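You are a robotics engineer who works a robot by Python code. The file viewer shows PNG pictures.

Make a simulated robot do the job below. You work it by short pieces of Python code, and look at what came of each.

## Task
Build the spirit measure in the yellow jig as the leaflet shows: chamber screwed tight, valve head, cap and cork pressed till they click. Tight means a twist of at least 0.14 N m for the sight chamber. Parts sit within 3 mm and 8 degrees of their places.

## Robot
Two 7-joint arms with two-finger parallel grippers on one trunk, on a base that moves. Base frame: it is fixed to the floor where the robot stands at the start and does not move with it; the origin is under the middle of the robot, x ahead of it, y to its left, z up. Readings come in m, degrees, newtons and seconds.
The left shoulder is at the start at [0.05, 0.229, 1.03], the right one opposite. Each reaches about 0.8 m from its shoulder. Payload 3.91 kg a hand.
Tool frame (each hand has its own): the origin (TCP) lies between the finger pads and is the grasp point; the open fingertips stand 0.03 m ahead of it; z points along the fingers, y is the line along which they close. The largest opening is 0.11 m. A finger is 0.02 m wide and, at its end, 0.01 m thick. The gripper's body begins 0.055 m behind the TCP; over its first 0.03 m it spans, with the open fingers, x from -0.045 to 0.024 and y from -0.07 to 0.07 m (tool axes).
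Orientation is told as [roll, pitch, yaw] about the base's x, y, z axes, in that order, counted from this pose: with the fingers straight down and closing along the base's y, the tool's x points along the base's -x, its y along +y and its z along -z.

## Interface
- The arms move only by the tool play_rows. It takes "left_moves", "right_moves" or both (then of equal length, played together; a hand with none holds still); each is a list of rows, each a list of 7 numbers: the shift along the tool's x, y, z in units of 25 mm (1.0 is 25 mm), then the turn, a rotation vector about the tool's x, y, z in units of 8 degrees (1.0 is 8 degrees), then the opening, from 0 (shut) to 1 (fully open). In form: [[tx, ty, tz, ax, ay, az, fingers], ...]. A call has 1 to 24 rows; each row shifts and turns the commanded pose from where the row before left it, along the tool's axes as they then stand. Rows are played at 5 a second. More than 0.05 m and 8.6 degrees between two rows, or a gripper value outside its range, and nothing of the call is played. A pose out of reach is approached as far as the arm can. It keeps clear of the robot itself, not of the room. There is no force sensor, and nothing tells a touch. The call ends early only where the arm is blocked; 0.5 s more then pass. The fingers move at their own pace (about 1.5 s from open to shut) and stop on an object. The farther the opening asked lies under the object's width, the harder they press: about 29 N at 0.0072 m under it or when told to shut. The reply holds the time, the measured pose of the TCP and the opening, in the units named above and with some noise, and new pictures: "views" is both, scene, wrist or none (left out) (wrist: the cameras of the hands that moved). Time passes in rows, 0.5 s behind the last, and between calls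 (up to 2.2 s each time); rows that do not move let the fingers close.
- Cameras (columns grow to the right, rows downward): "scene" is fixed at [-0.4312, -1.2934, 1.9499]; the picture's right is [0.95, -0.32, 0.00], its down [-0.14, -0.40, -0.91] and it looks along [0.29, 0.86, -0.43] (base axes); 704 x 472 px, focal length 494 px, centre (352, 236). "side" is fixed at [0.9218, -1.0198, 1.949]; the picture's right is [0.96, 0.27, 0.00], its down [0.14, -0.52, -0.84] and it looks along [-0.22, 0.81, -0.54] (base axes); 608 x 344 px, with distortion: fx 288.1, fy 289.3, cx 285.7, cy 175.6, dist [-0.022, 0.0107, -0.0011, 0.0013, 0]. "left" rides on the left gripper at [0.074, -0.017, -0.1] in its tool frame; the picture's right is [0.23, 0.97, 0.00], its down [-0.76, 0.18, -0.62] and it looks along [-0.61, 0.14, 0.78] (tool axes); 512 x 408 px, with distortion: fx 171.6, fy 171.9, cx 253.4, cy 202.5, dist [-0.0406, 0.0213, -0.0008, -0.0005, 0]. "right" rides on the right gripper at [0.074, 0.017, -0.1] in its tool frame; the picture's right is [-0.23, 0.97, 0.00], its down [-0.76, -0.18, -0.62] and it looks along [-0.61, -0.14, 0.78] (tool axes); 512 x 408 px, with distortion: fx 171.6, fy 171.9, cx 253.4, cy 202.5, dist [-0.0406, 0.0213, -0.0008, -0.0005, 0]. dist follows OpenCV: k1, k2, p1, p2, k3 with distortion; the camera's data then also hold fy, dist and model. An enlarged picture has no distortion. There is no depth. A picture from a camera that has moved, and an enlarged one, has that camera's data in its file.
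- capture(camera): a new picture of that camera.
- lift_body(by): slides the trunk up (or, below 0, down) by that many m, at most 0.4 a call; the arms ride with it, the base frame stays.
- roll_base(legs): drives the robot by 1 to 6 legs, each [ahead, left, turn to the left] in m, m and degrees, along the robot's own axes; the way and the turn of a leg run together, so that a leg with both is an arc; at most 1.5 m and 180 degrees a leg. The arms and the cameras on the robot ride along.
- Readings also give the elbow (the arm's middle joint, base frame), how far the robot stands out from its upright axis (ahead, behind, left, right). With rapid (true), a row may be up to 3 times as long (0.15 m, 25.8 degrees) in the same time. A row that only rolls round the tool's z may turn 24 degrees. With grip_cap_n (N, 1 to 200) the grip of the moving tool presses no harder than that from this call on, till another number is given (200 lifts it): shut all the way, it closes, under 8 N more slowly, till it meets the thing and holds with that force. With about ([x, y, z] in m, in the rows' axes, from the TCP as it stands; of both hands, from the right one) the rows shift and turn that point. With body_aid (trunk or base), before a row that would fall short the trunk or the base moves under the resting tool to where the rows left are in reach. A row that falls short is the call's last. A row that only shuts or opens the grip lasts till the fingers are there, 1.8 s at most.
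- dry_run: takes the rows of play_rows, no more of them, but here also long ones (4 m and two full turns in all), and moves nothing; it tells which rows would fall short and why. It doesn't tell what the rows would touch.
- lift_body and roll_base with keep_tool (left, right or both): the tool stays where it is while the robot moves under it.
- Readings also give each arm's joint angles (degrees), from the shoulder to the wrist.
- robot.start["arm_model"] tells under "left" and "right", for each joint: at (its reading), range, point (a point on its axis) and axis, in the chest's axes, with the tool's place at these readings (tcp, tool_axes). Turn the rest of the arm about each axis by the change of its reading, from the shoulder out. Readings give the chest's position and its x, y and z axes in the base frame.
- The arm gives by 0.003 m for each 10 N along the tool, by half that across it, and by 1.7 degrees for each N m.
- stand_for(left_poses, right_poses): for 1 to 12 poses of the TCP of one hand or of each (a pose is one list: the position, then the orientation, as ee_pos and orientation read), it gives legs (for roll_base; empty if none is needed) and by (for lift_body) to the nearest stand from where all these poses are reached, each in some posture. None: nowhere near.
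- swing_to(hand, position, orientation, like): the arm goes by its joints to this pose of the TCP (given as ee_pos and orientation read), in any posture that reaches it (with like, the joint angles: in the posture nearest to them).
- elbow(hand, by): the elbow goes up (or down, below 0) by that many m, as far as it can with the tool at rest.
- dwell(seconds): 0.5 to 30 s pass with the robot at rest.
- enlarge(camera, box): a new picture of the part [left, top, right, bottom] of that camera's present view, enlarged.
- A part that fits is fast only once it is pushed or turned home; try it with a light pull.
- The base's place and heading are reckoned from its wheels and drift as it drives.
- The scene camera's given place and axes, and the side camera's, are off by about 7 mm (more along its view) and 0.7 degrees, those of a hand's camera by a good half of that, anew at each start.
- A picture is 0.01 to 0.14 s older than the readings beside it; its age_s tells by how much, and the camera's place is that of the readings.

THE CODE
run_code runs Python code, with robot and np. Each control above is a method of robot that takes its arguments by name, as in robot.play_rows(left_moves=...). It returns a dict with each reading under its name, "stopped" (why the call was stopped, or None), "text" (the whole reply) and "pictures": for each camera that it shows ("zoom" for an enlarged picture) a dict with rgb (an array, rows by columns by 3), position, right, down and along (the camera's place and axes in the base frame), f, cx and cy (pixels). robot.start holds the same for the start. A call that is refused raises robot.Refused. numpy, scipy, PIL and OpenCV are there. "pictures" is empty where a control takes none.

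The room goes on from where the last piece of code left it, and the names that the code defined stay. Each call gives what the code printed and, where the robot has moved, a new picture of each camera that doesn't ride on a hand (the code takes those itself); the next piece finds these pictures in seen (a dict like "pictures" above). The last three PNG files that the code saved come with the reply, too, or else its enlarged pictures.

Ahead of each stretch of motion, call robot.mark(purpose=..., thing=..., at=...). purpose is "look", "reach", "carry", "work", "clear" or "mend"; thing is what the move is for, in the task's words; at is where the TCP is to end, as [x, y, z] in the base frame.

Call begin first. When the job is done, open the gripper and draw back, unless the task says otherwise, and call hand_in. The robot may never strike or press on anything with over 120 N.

Request:
begin()

```text
The code runs in /workdir/runs/start0.
time_s: 0.0
left_ee_pos: [0.3932, 0.1363, 1.0917]
left_orientation: [0.1, 0.0, 0.1]
left_width: 0.1101
left_joint angles: [114.6, 33.6, -74.3, 96.4, -64.1, 115.2, -108.3]
left_elbow: [0.2902, 0.3843, 1.1499]
right_ee_pos: [0.3641, -0.2014, 1.1225]
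right_orientation: [0.1, 0.0, -0.1]
right_width: 0.1101
right_joint angles: [128.0, 45.3, -84.7, 100.0, -55.3, 115.2, -116.1]
right_elbow: [0.2327, -0.438, 1.1758]
trunk travel left (down, up): [-0.25, 0.253]
robot x, y, heading: [0.0003, 0.001, 0.2]
stands out: [0.439, 0.295, 0.452, 0.499]
chest position: [0.001, -0.0006, 1.0299]
chest axes: [[1.0, 0.0, 0.0], [0.0, 1.0, 0.0], [0.0, 0.0, 1.0]]
at 0 s; pictures: scene, side
```

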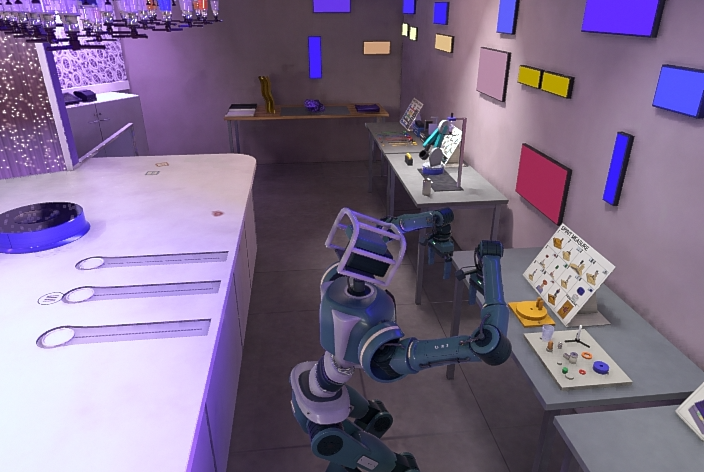

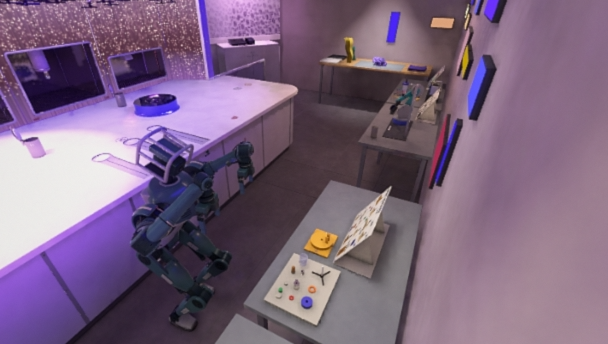

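```python
from PIL import Image
import json
print(robot.start.keys())
print(robot.start['arm_model'])
def save(p,name):
    Image.fromarray(np.asarray(p['rgb']).astype(np.uint8)).save(name)
def zoom(cam,box,name):
    r=robot.enlarge(camera=cam,box=box)
    p=r['pictures']['zoom']
    save(p,name); 
    return p
z1=zoom('scene',[515,215,625,335],'z1.png')
z2=zoom('scene',[515,315,640,400],'z2.png')
z3=zoom('side',[260,220,360,330],'z3.png')
print({k:(v if k!='rgb' else v.shape) for k,v in z1.items()})
```

```text
dict_keys(['stopped', 'text', 'time_s', 'left_ee_pos', 'left_orientation', 'left_width', 'left_joint angles', 'left_elbow', 'right_ee_pos', 'right_orientation', 'right_width', 'right_joint angles', 'right_elbow', 'trunk travel left (down, up)', 'robot x, y, heading', 'stands out', 'chest position', 'chest axes', 'pictures', 'arm_model'])
{'left': {'at': [114.58, 33.6, -74.32, 96.41, -64.06, 115.16, -108.32], 'range': [[-66.0, 170.0], [-23.0, 147.0], [-147.0, 147.0], [2.0, 144.0], [-164.0, 164.0], [-115.0, 115.0], [-172.0, 172.0]], 'point': [[0.05, 0.1646, 0.0], [0.05, 0.229, 0.0], [0.1204, 0.2805, 0.0322], [0.2923, 0.3845, 0.1167], [0.3355, 0.3113, 0.1656], [0.3937, 0.1361, 0.2524], [0.3938, 0.1361, 0.1974]], 'axis': [[0.0, -1.0, 0.0], [-0.4159, 0.0, 0.9094], [-0.7575, -0.5534, -0.3464], [0.5365, -0.2252, -0.8133], [-0.2852, 0.8586, -0.4259], [0.9489, 0.3156, 0.0008], [-0.001, 0.0005, 1.0]], 'slides': [False, False, False, False, False, False, False], 'tcp': [0.3939, 0.136, 0.0624], 'tool_axes': [[-1.0, -0.0013, -0.001], [-0.0013, 1.0, -0.0005], [0.001, -0.0005, -1.0]]}, 'right': {'at': [128.01, 45.28, -84.71, 99.95, -55.35, 115.16, -116.06], 'range': [[-66.0, 170.0], [-23.0, 147.0], [-147.0, 147.0], [2.0, 144.0], [-164.0, 164.0], [-115.0, 115.0], [-172.0, 172.0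]], 'point': [[0.05, -0.1646, 0.0], [0.05, -0.229, 0.0], [0.1016, -0.2951, 0.0403], [0.2319, -0.4353, 0.1445], [0.2827, -0.3688, 0.1956], [0.3637, -0.203, 0.2825], [0.3638, -0.203, 0.2275]], 'axis': [[0.0, -1.0, 0.0], [0.6158, 0.0, -0.7879], [0.5544, -0.7106, 0.4333], [-0.6648, -0.0649, 0.7442], [0.3974, 0.8129, 0.4258], [-0.8984, 0.4393, -0.0001], [0.0004, 0.0005, -1.0]], 'slides': [False, False, False, False, False, False, False], 'tcp': [0.3638, -0.2029, 0.0925], 'tool_axes': [[-1.0, -0.0001, -0.0004], [-0.0001, 1.0, 0.0005], [0.0004, 0.0005, -1.0]]}}
{'position': array([-0.4312, -1.2934,  1.9499]), 'right': array([ 0.9465, -0.3228,  0.    ]), 'down': array([-0.1373, -0.4027, -0.905 ]), 'along': array([ 0.2922,  0.8565, -0.4254]), 'f': 1943.5, 'cx': -505.5, 'cy': 82.6, 'age_s': 0.02, 'rgb': (472, 704, 3)}
at 0 s; pictures: z1.png, z2.png, z3.png
```

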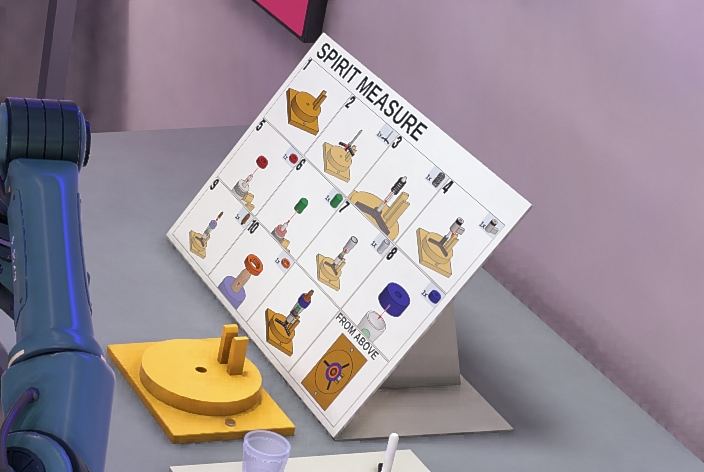

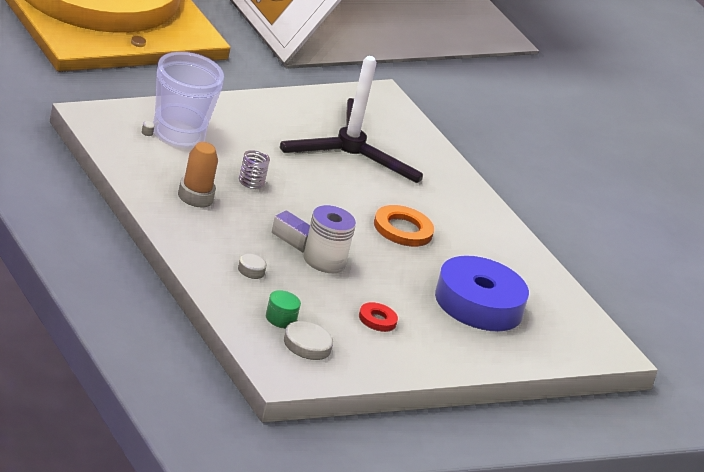

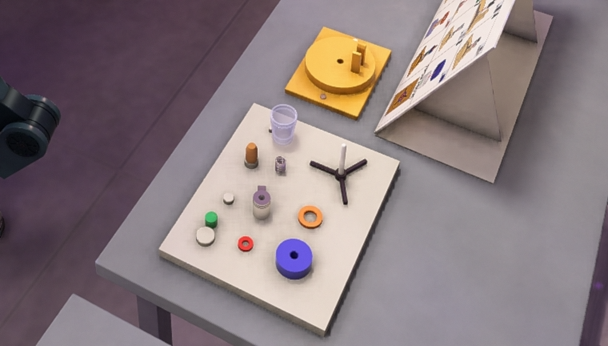

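```python
import cv2
def big(p,name,s=2):
    a=np.asarray(p['rgb']).astype(np.uint8)
    Image.fromarray(a).resize((a.shape[1]*s,a.shape[0]*s),Image.LANCZOS).save(name)
def zoom(cam,box,name,s=1):
    r=robot.enlarge(camera=cam,box=box)
    p=r['pictures']['zoom']
    big(p,name,s); 
    return p
z=zoom('scene',[520,222,620,290],'z1.png',2)
z=zoom('scene',[520,262,620,330],'z2.png',2)
L=robot.capture(camera='left')['pictures']['left']; R=robot.capture(camera='right')['pictures']['right']
Image.fromarray(np.hstack([L['rgb'],R['rgb']]).astype(np.uint8)).save('z3.png')
print({k:(v if k!='rgb' else v.shape) for k,v in R.items()})
```

```text
{'position': array([ 0.2906, -0.184 ,  1.2236]), 'right': array([ 2.258e-01,  9.742e-01, -1.000e-04]), 'down': array([ 0.7612, -0.1763,  0.6241]), 'along': array([ 0.6081, -0.141 , -0.7813]), 'f': 171.6, 'cx': 253.4, 'cy': 202.5, 'fy': 171.9, 'dist': array([-0.0406,  0.0213, -0.0008, -0.0005,  0.    ]), 'model': 'radial', 'age_s': 0.05, 'rgb': (408, 512, 3)}
at 0 s; pictures: z1.png, z2.png, z3.png
```

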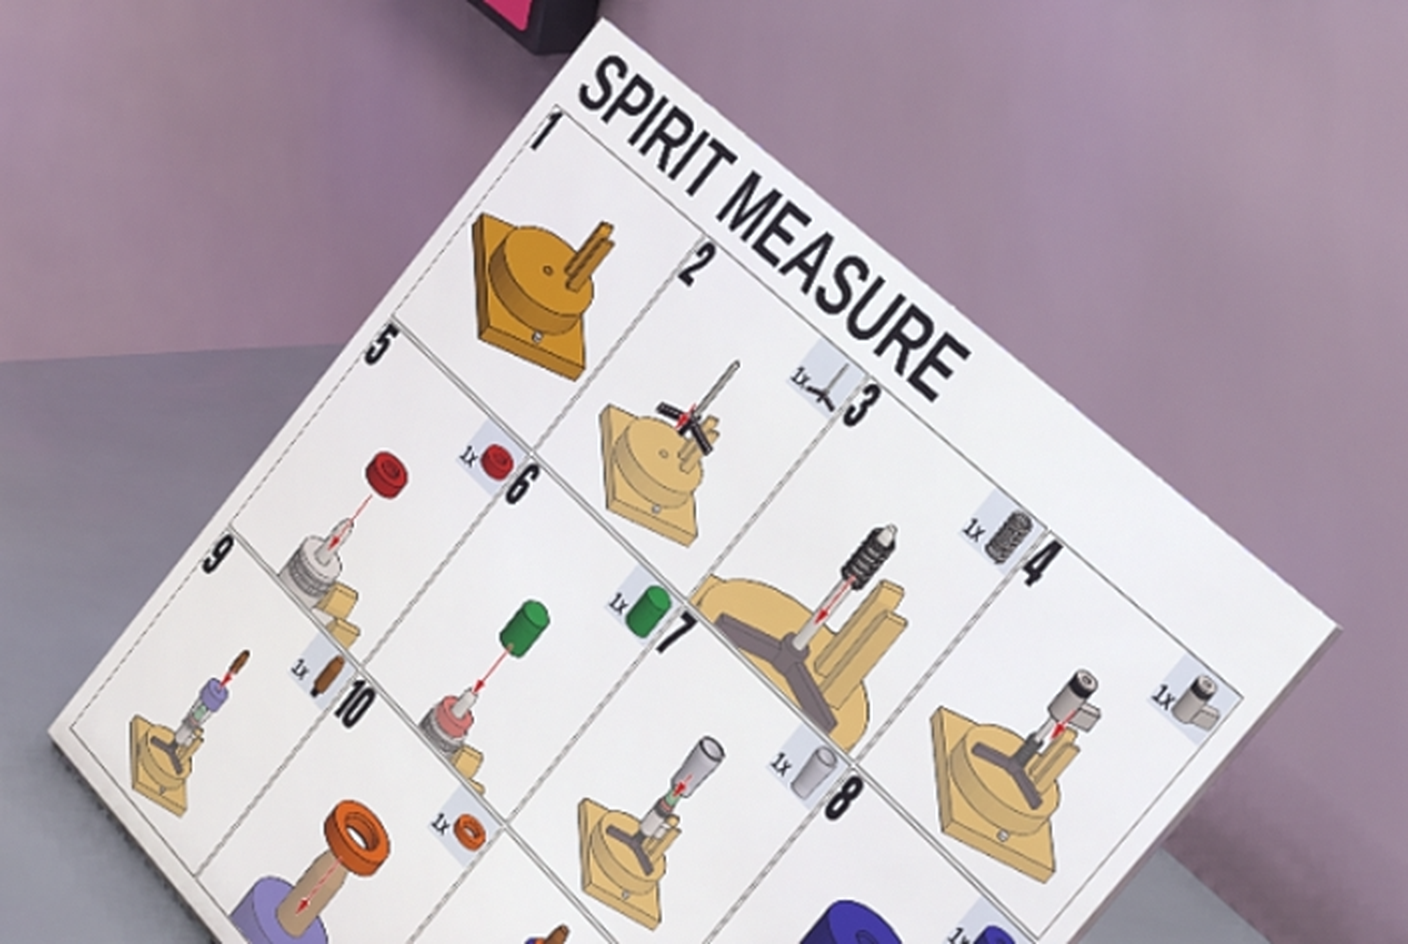

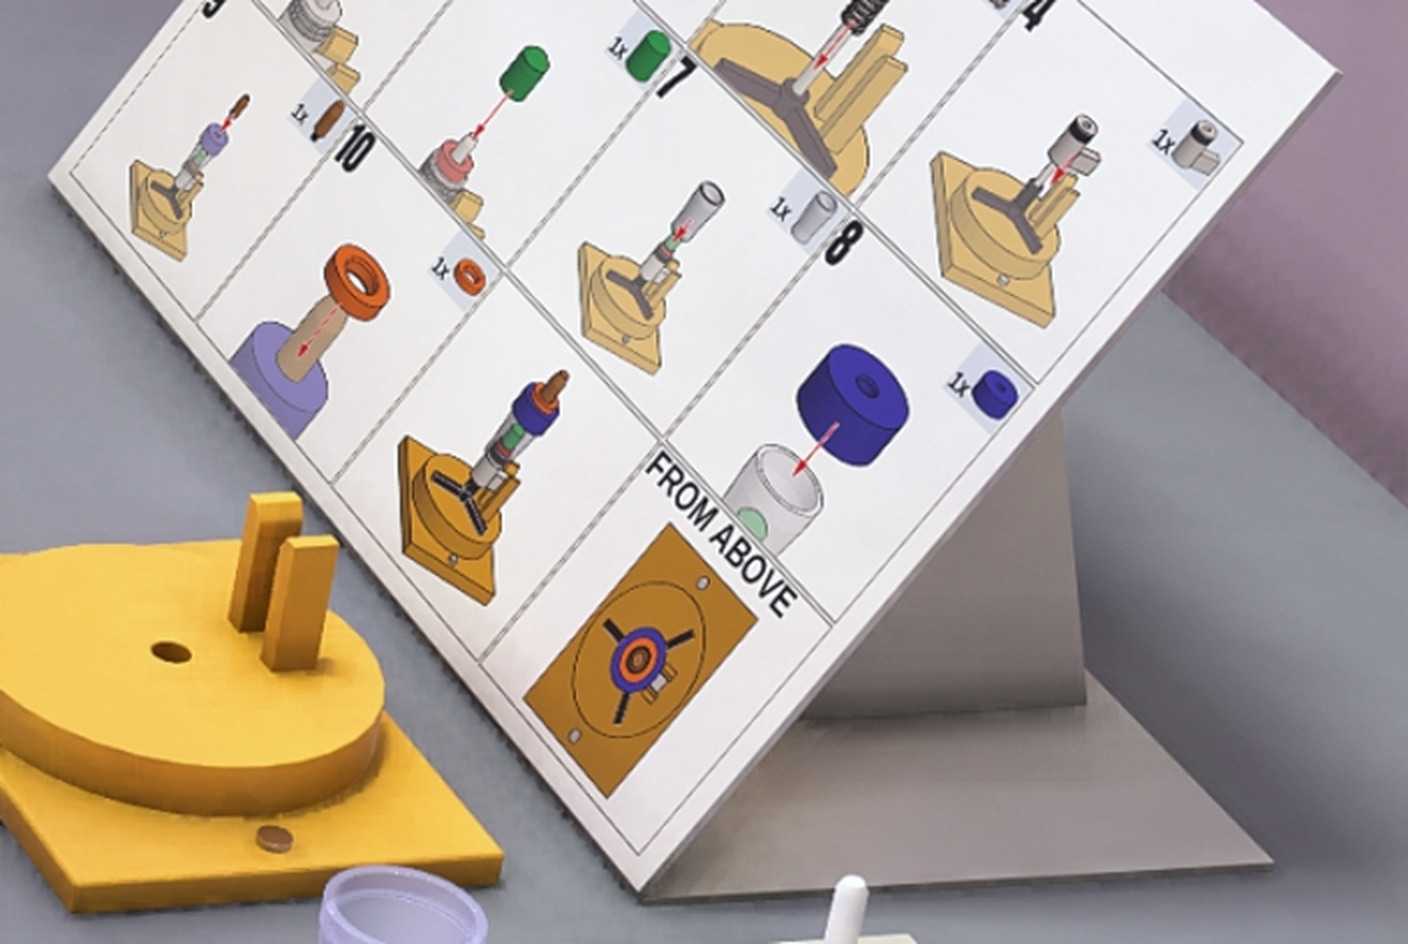

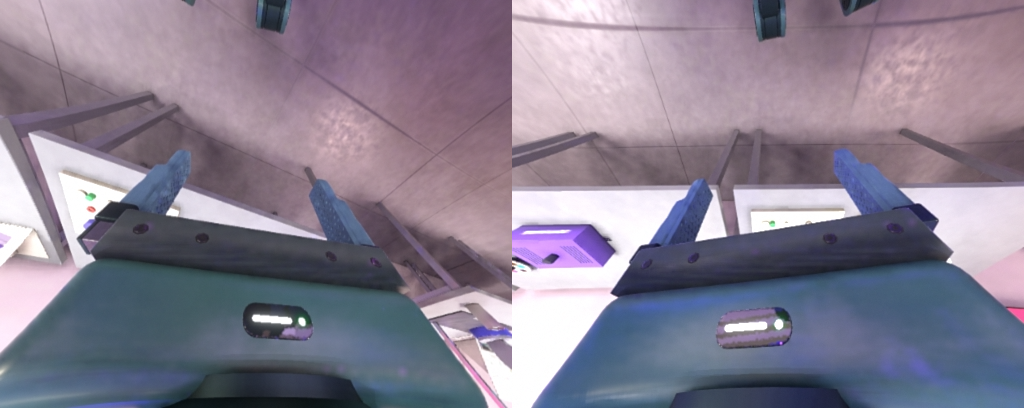

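```python
def zoomp(cam,box):
    return robot.enlarge(camera=cam,box=box)['pictures']['zoom']
S=robot.start['pictures']['scene']
def ray(p,u,v):
    x=(u-p['cx'])/p['f']; y=(v-p['cy'])/p.get('fy',p['f'])
    if 'dist' in p and p.get('dist') is not None:
        K=np.eye(3); q=cv2.undistortPoints(np.array([[[x,y]]],float),K,np.array(p['dist'],float)); x,y=q[0,0]
    d=np.array(p['along'])+x*np.array(p['right'])+y*np.array(p['down'])
    return np.array(p['position'],float),d/np.linalg.norm(d)
def proj(p,X):
    X=np.atleast_2d(np.array(X,float))-np.array(p['position'])
    z=X@np.array(p['along']); x=X@np.array(p['right'])/z; y=X@np.array(p['down'])/z
    if p.get('dist') is not None:
        k1,k2,p1,p2,k3=p['dist']; r2=x*x+y*y; g=1+k1*r2+k2*r2*r2+k3*r2**3
        x,y=x*g+2*p1*x*y+p2*(r2+2*x*x), y*g+p1*(r2+2*y*y)+2*p2*x*y
    return np.stack([p['cx']+p['f']*x,p['cy']+p.get('fy',p['f'])*y],-1).squeeze()
def tri(*obs):
    A=np.zeros((3,3));b=np.zeros(3);rs=[]
    for p,u,v in obs:
        o,d=ray(p,u,v);M=np.eye(3)-np.outer(d,d);A+=M;b+=M@o;rs.append((o,M))
    X=np.linalg.solve(A,b)
    return X,[round(float(np.linalg.norm(M@(X-o))),4) for o,M in rs]
def onz(p,u,v,z):
    o,d=ray(p,u,v);return o+d*(z-o[2])/d[2]
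# leaflet corners in z1
cs=np.array([[324,33],[533,206],[335,440],[166,236]],float)
zz=zoomp('scene',[520,222,620,328]); print(zz['f'],zz['cx'],zz['cy'],zz['rgb'].shape)
W,H=1500,1400
def toS(p,uv): return np.stack([(uv[:,0]-p['cx'])/p['f'],(uv[:,1]-p['cy'])/p['f']],1)
n=toS(z1,cs)
Hh=cv2.getPerspectiveTransform(np.float32([[0,0],[W,0],[W,H],[0,H]]),np.float32(n))
out=np.zeros((H,W,3),np.float32);wt=np.zeros((H,W,1),np.float32)
for bx in [[515,220,625,294],[515,256,625,330]]:
    p=zoomp('scene',bx);K=np.array([[p['f'],0,p['cx']],[0,p['f'],p['cy']],[0,0,1]])
    print(p['f']/494)
    M=K@Hh
    a=cv2.warpPerspective(p['rgb'].astype(np.float32),M,(W,H),flags=cv2.INTER_CUBIC|cv2.WARP_INVERSE_MAP)
    m=cv2.warpPerspective(np.pad(np.ones((p['rgb'].shape[0]-8,p['rgb'].shape[1]-8),np.float32),4),M,(W,H),flags=cv2.INTER_NEAREST|cv2.WARP_INVERSE_MAP)[...,None]
    out+=a*m;wt+=m
out=np.clip(out/np.maximum(wt,1e-3),0,255).astype(np.uint8)
Image.fromarray(out).save('leaf.png')
z=zoom('scene',[520,315,590,375],'z2.png',2);zA=z
z=zoom('scene',[545,335,620,390],'z3.png',2);zB=z
```

```text
2200.2 -618.7 62.3 (472, 704, 3)
6.379757085020243
6.379757085020243
at 0 s; pictures: leaf.png, z2.png, z3.png
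```

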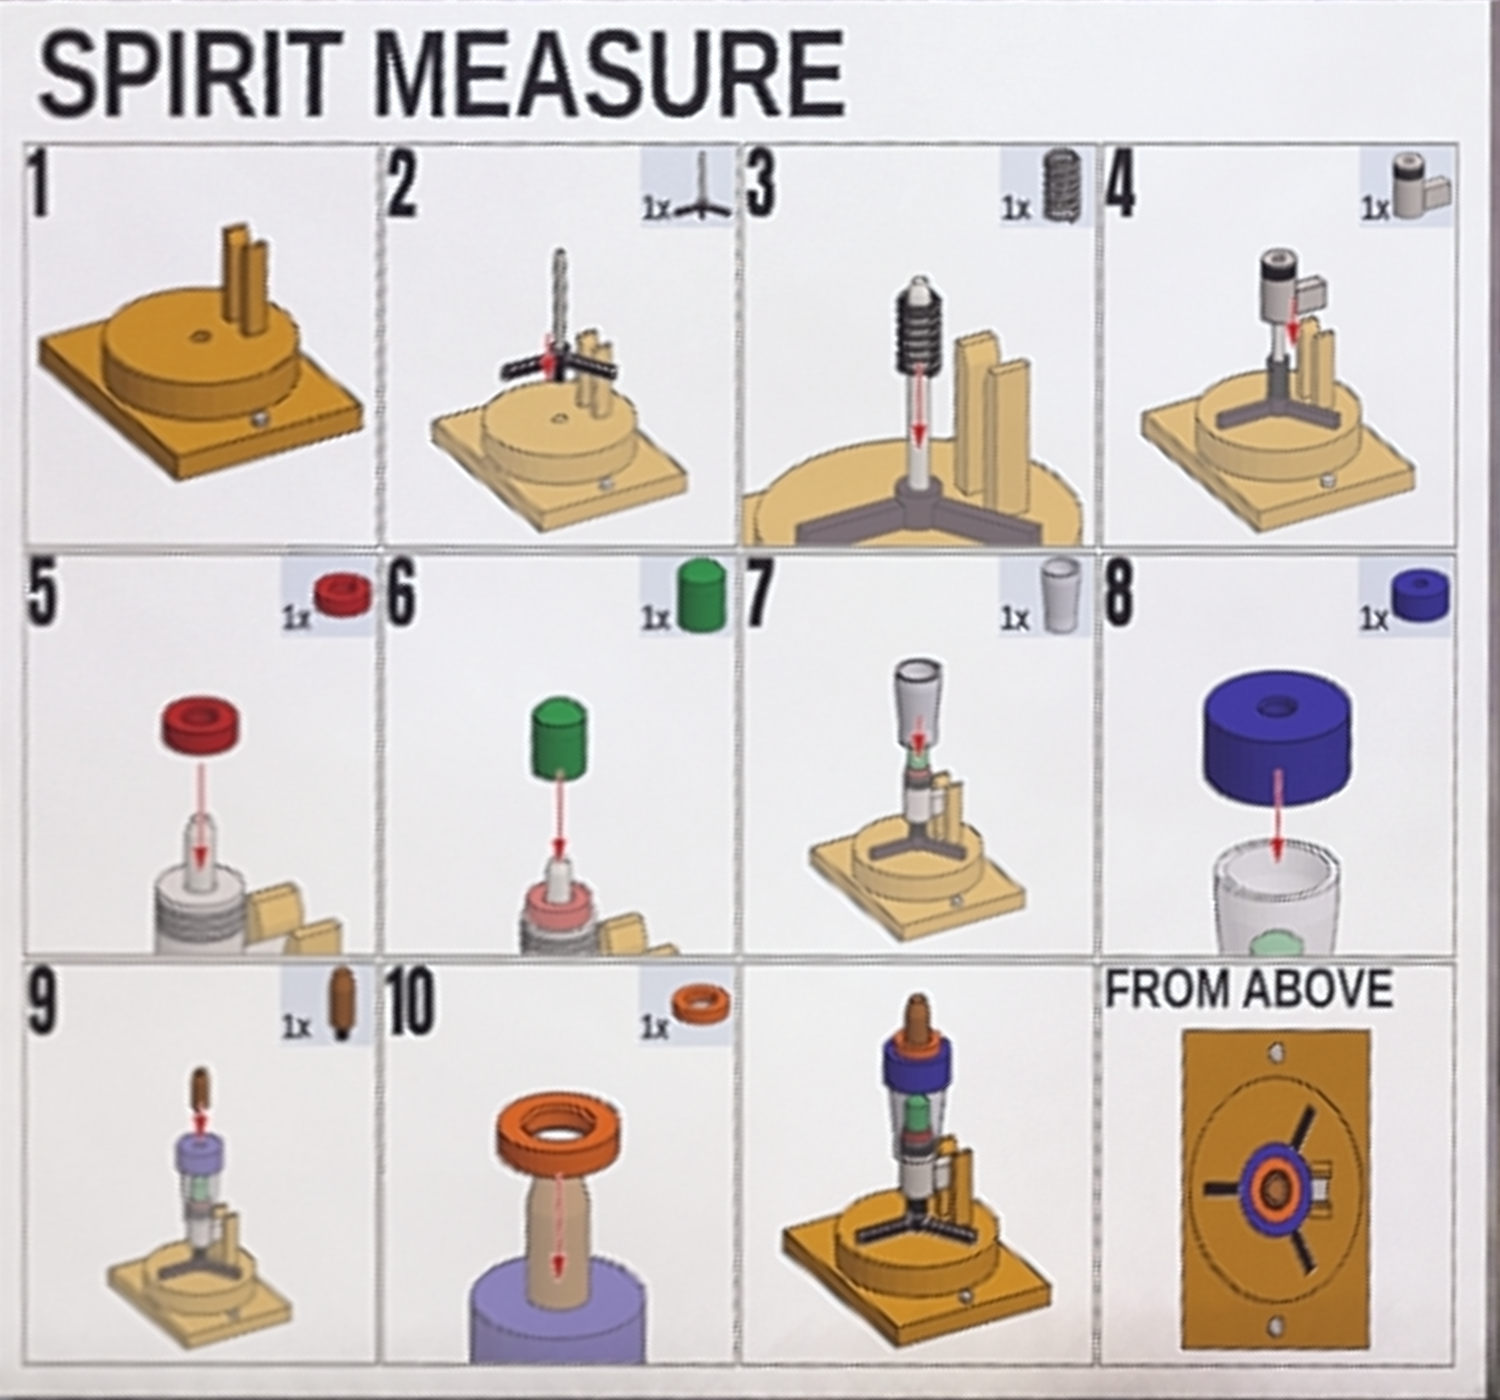

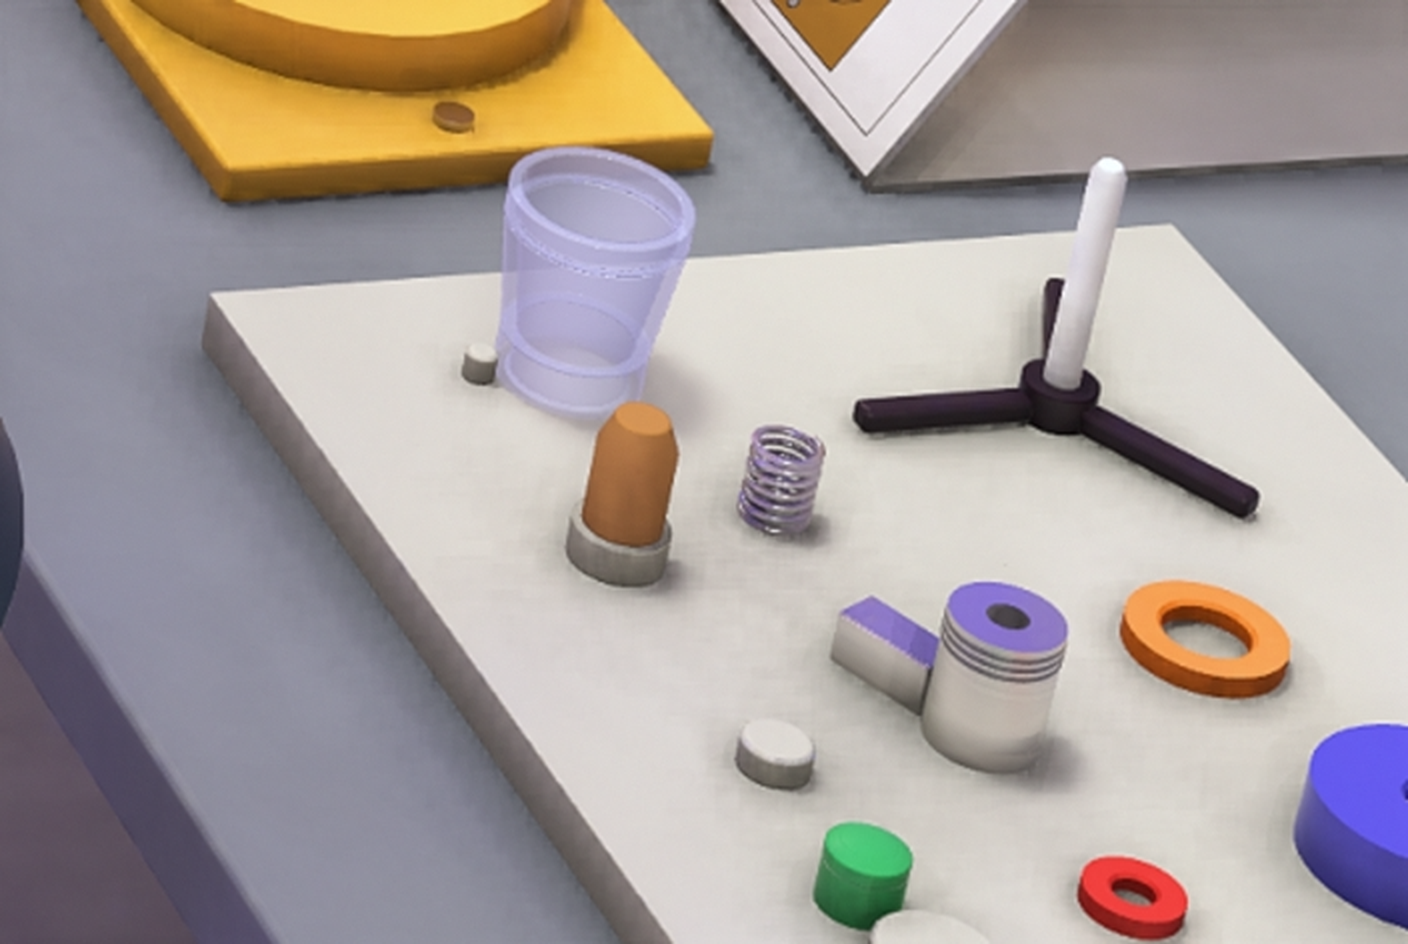

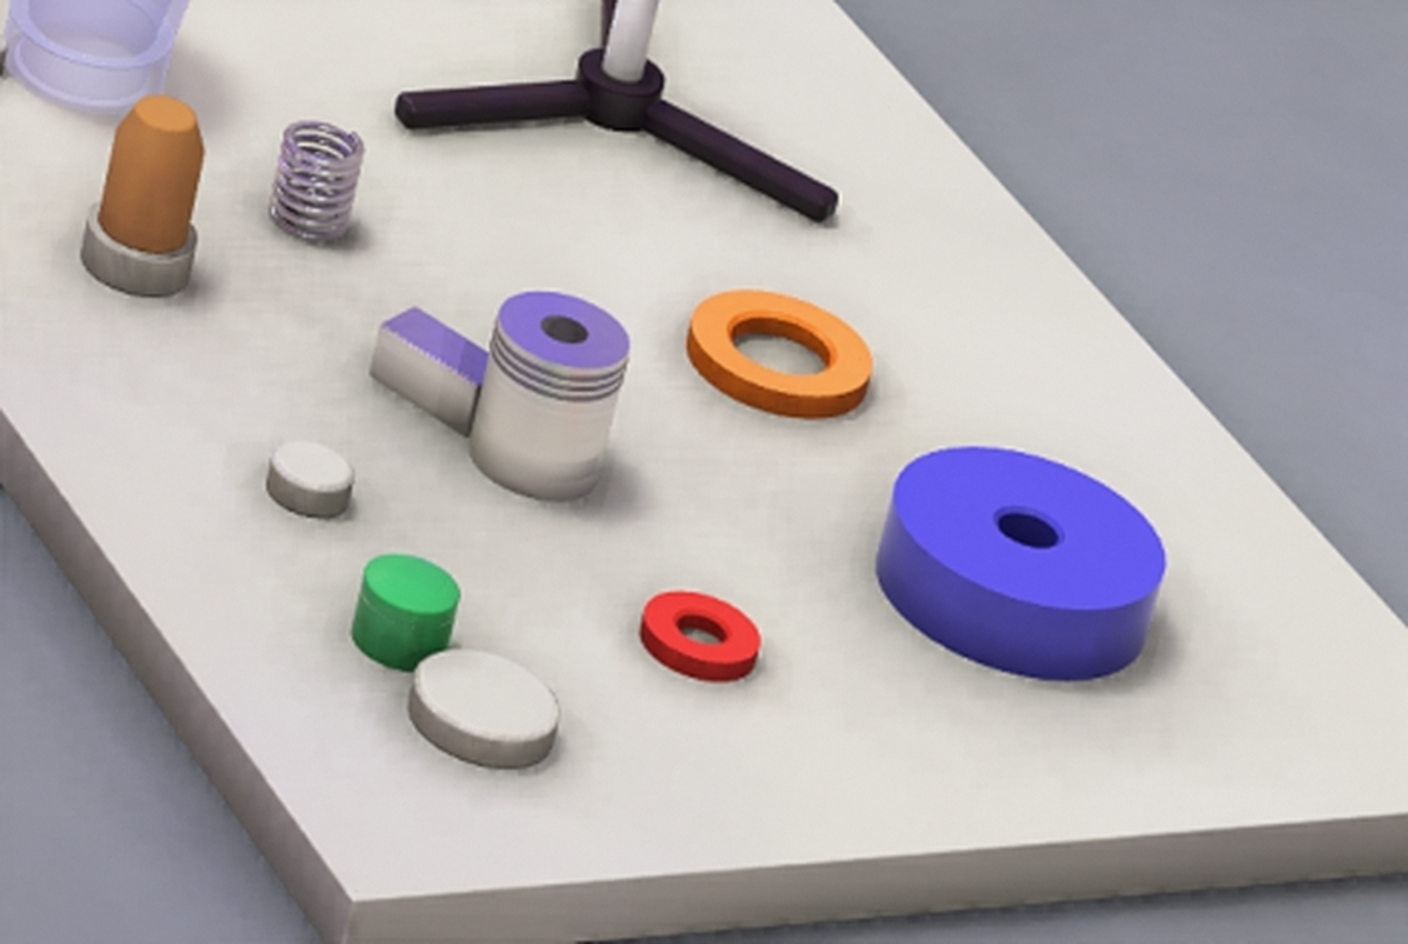

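```python
sA=zoom('side',[268,252,340,292],'z1.png',2)
sB=zoom('side',[262,280,340,324],'z2.png',2)
sC=zoom('side',[290,222,356,260],'z3.png',2)
print(sA['f'],sB['f'],sC['f'],sA['rgb'].shape)
```

```text
2421.6 2230.8 2616.2 (346, 608, 3)
at 0 s; pictures: z1.png, z2.png, z3.png
```

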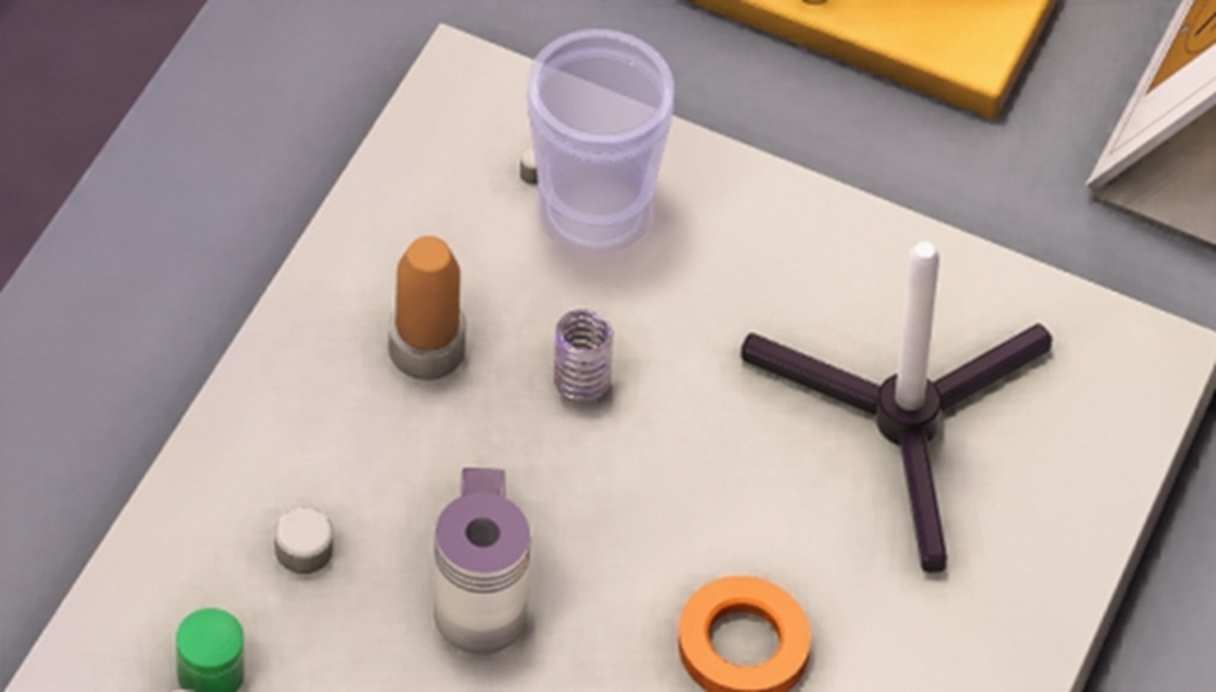

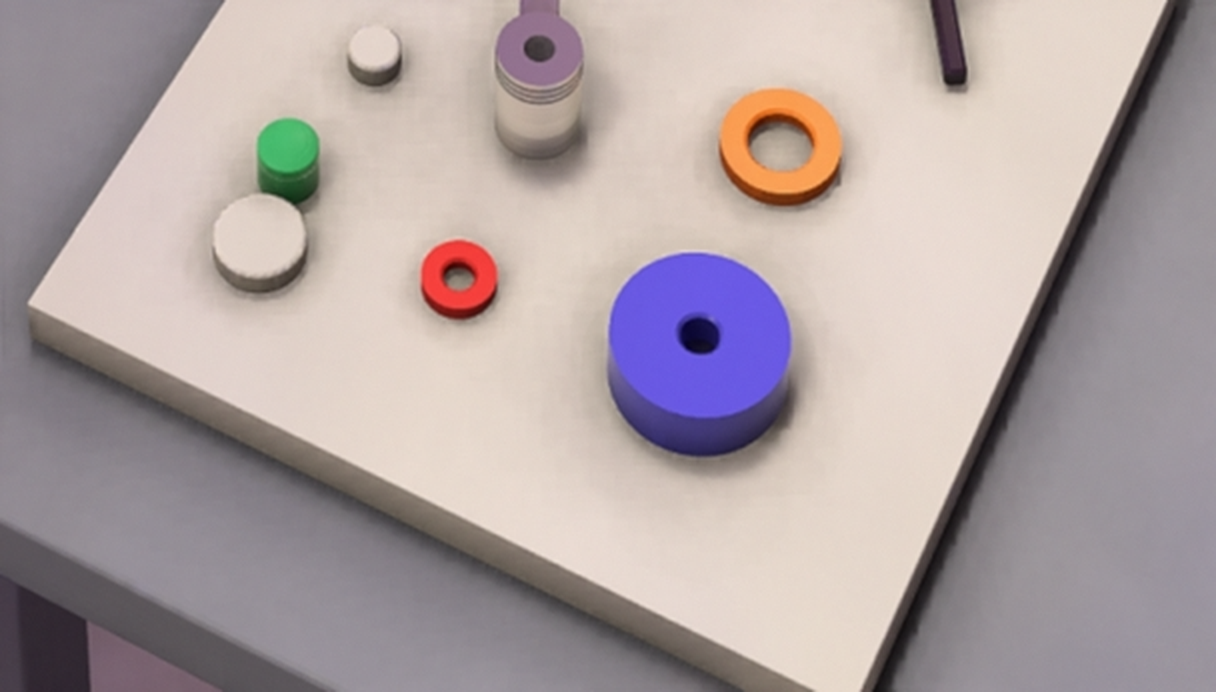

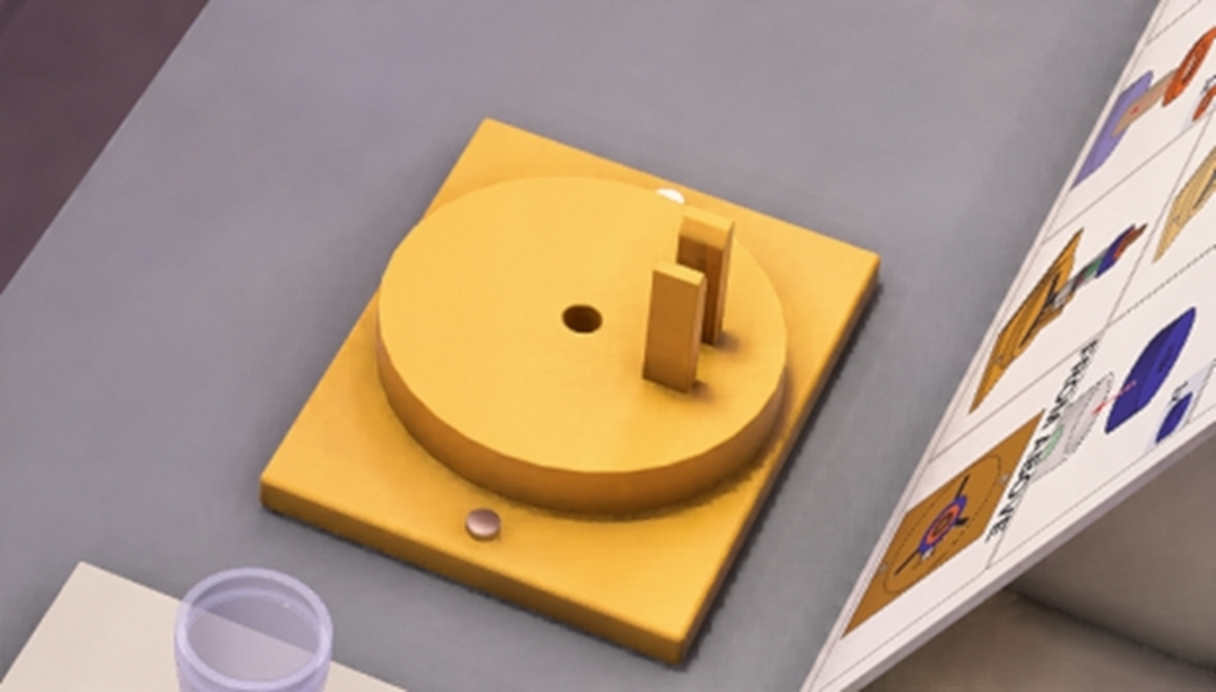

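```python
def h(p,u,v,s=2): return (p,(u+.5)/s-.5,(v+.5)/s-.5)
pts={
'stemtop':(h(zA,1108,165),h(sA,925,250)),
'corktop':(h(zA,642,418),h(sA,429,255)),
'bodytop':(h(zA,1007,616),h(sA,482,532)),
'orange':(h(zA,1206,631),h(sA,745,634)),
'chambertop':(h(zA,600,198),h(sA,601,85)),
'springtop':(h(zA,787,445),h(sA,584,328)),
'green':(h(zB,411,583),h(sB,288,145)),
'red':(h(zB,701,628),h(sB,459,274)),
'blue':(h(zB,1028,527),h(sB,699,333)),
'matcornerNL':(h(zA,211,294),h(sA,442,24)),
'matcornerNR':(h(zB,353,902),h(sB,30,303)),
'peg1':(h(zB,312,466),h(sB,374,48)),
'peg2':(h(zB,485,695),h(sB,259,236)),
'arm1':(h(zA,860,410),h(sA,748,342)),
'arm2':(h(zA,1250,497),h(sA,933,560)),
'arm3':(h(zA,1053,284),h(sA,1044,331)),
}
P={}
for k,o in pts.items():
    P[k],e=tri(*o);print(k,P[k].round(4),e)
zC=zoom('scene',[500,285,566,332],'z1.png',2)
gS=zoom('scene',[410,205,520,320],'z2.png',2)
gD=zoom('side',[180,130,290,215],'z3.png',2)
```

```text
stemtop [ 0.851  -0.1316  0.8841] [0.0101, 0.0101]
corktop [ 0.7158 -0.144   0.8532] [0.01, 0.01]
bodytop [ 0.7505 -0.2235  0.8475] [0.0098, 0.0098]
orange [ 0.8209 -0.2142  0.818 ] [0.0098, 0.0098]
chambertop [ 0.7508 -0.0826  0.8651] [0.0105, 0.0105]
springtop [ 0.7604 -0.1431  0.8348] [0.0108, 0.0108]
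green [ 0.686  -0.2602  0.8288] [0.0097, 0.0097]
red [ 0.7418 -0.28    0.8181] [0.0098, 0.0098]
blue [ 0.8119 -0.2884  0.831 ] [0.0097, 0.0097]
matcornerNL [ 0.6909 -0.0277  0.8139] [0.0109, 0.0109]
matcornerNR [ 0.6271 -0.3176  0.8134] [0.0097, 0.0097]
peg1 [ 0.6996 -0.217   0.8211] [0.01, 0.01]
peg2 [ 0.6846 -0.2849  0.8208] [0.0095, 0.0095]
arm1 [ 0.8035 -0.1212  0.8179] [0.0103, 0.0103]
arm2 [ 0.8655 -0.1787  0.8186] [0.01, 0.01]
arm3 [ 0.8836 -0.0943  0.8168] [0.0104, 0.0104]
at 0 s; pictures: z1.png, z2.png, z3.png
```

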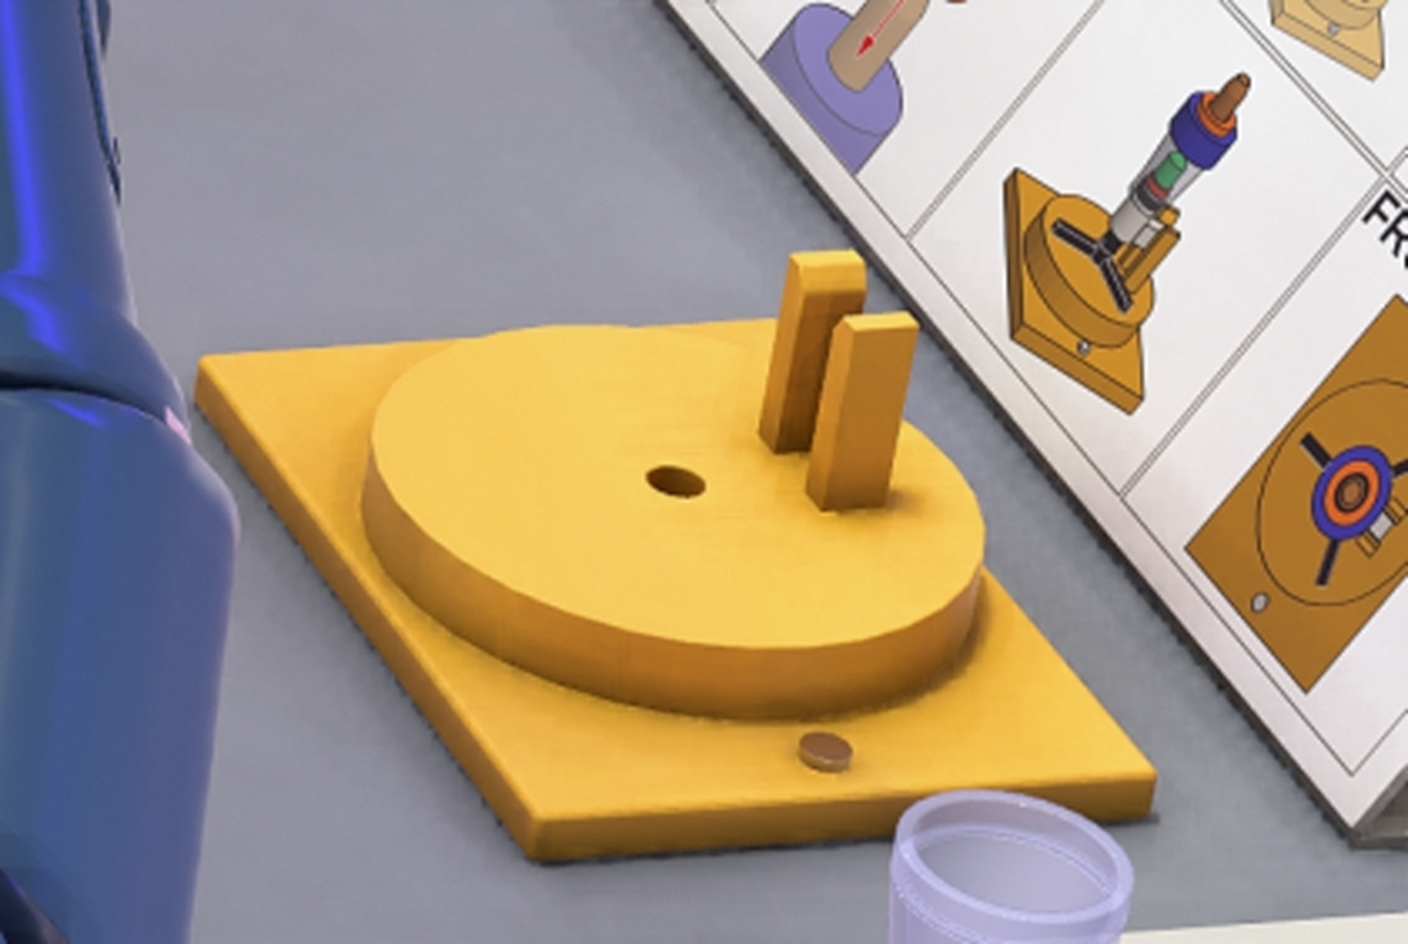

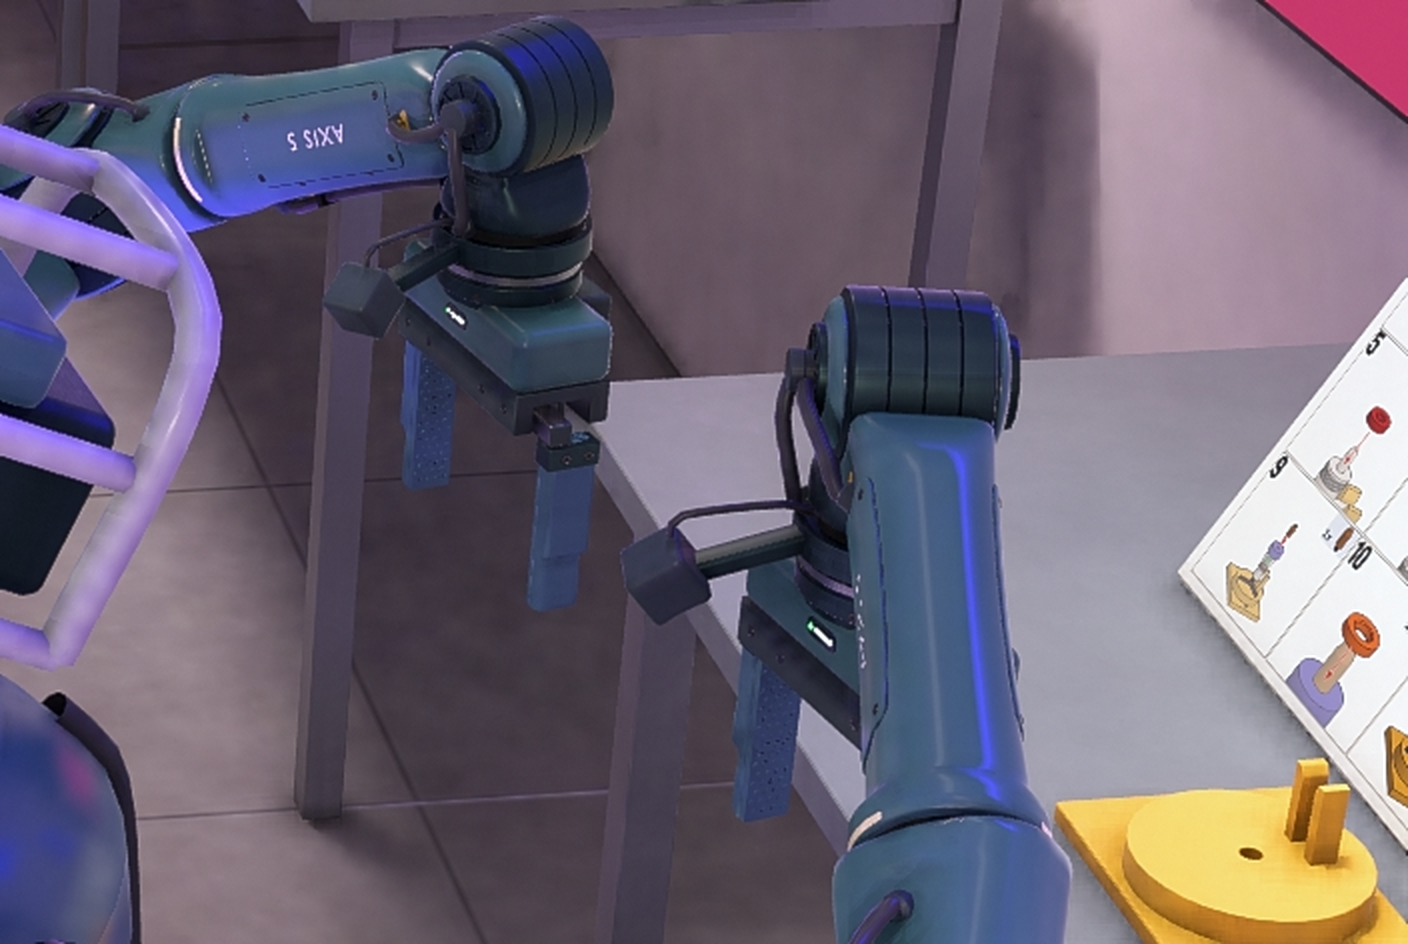

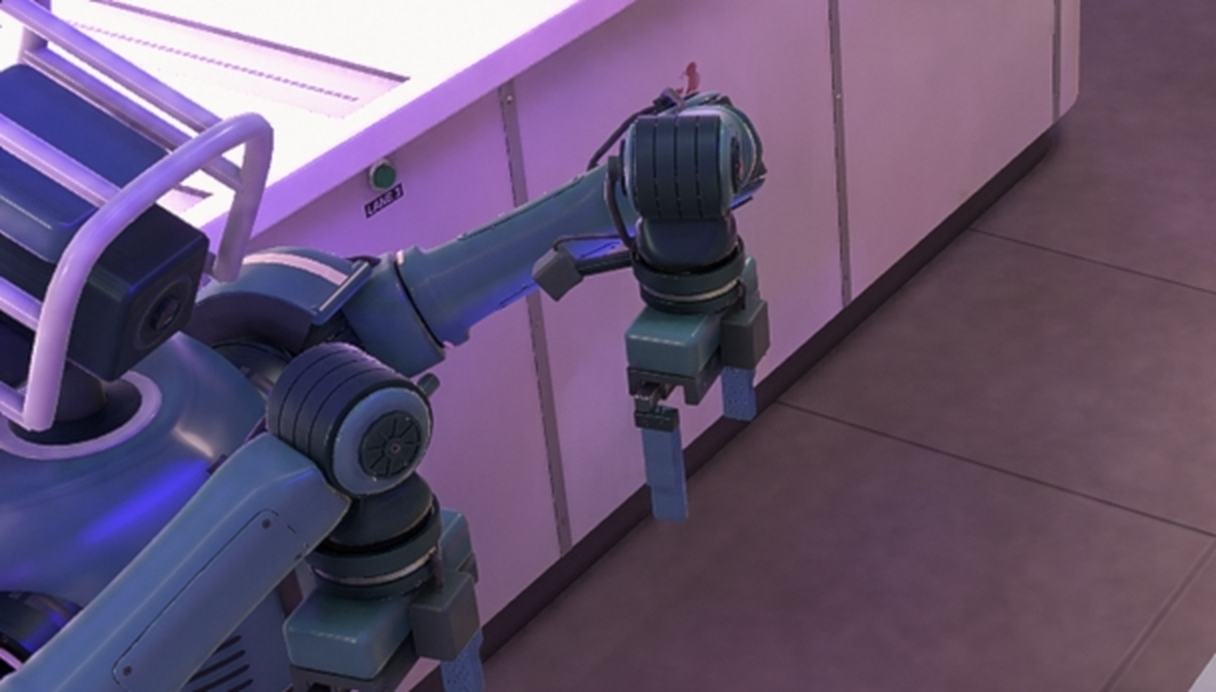

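```python
pts2={
'hole':(h(zC,676,481),h(sC,582,318)),
'jigNR':(h(zC,537,820),h(sC,263,481)),
'jigFR':(h(zC,1155,772),h(sC,682,640)),
'jigNL':(h(zC,199,357),h(sC,486,119)),
'screw':(h(zC,826,748),h(sC,483,522)),
'postR':(h(zC,880,317),h(sC,679,268)),
'postL':(h(zC,826,254),h(sC,708,213)),
'leafBR':(h(zA,868,180),h(sA,1089,185)),
'LfingR':(h(gS,553,605),h(gD,671,517)),
'LfingL':(h(gS,426,484),h(gD,740,416)),
}
for k,o in pts2.items():
    P[k],e=tri(*o);print(k,P[k].round(4),e)
st=robot.start
Sd=st['pictures']['side']
print('leaf top R',tri((z1,533,206),(Sd,391.5,188)))
print('leaf top L',tri((z1,324,33),(Sd,391.5,188)))
a=zoom('side',[230,170,430,344],'z1.png',2)
b=zoom('scene',[430,215,704,472],'z2.png',2)
c=zoom('side',[100,180,300,344],'z3.png',2)
tA,tB,tC=a,b,c
```

```text
hole [0.8123 0.0885 0.8282] [0.0114, 0.0114]
jigNR [0.7325 0.0209 0.8081] [0.0109, 0.0109]
jigFR [ 0.8575 -0.0056  0.8084] [0.0108, 0.0108]
jigNL [0.7676 0.1833 0.8097] [0.0116, 0.0116]
screw [0.7969 0.0177 0.8128] [0.0112, 0.0112]
postR [0.84   0.0711 0.8723] [0.0114, 0.0114]
postL [0.8448 0.0943 0.8728] [0.0117, 0.0117]
leafBR [ 0.8886 -0.0271  0.802 ] [0.0114, 0.0114]
LfingR [0.3895 0.0668 1.0622] [0.0113, 0.0113]
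LfingL [0.3893 0.187  1.0612] [0.0114, 0.0114]
leaf top R (array([1.08457146, 0.02804957, 1.12685569]), [0.1183, 0.1183])
leaf top L (array([1.13192117, 0.33985717, 1.05652253]), [0.007, 0.007])
at 0 s; pictures: z1.png, z2.png, z3.png
```

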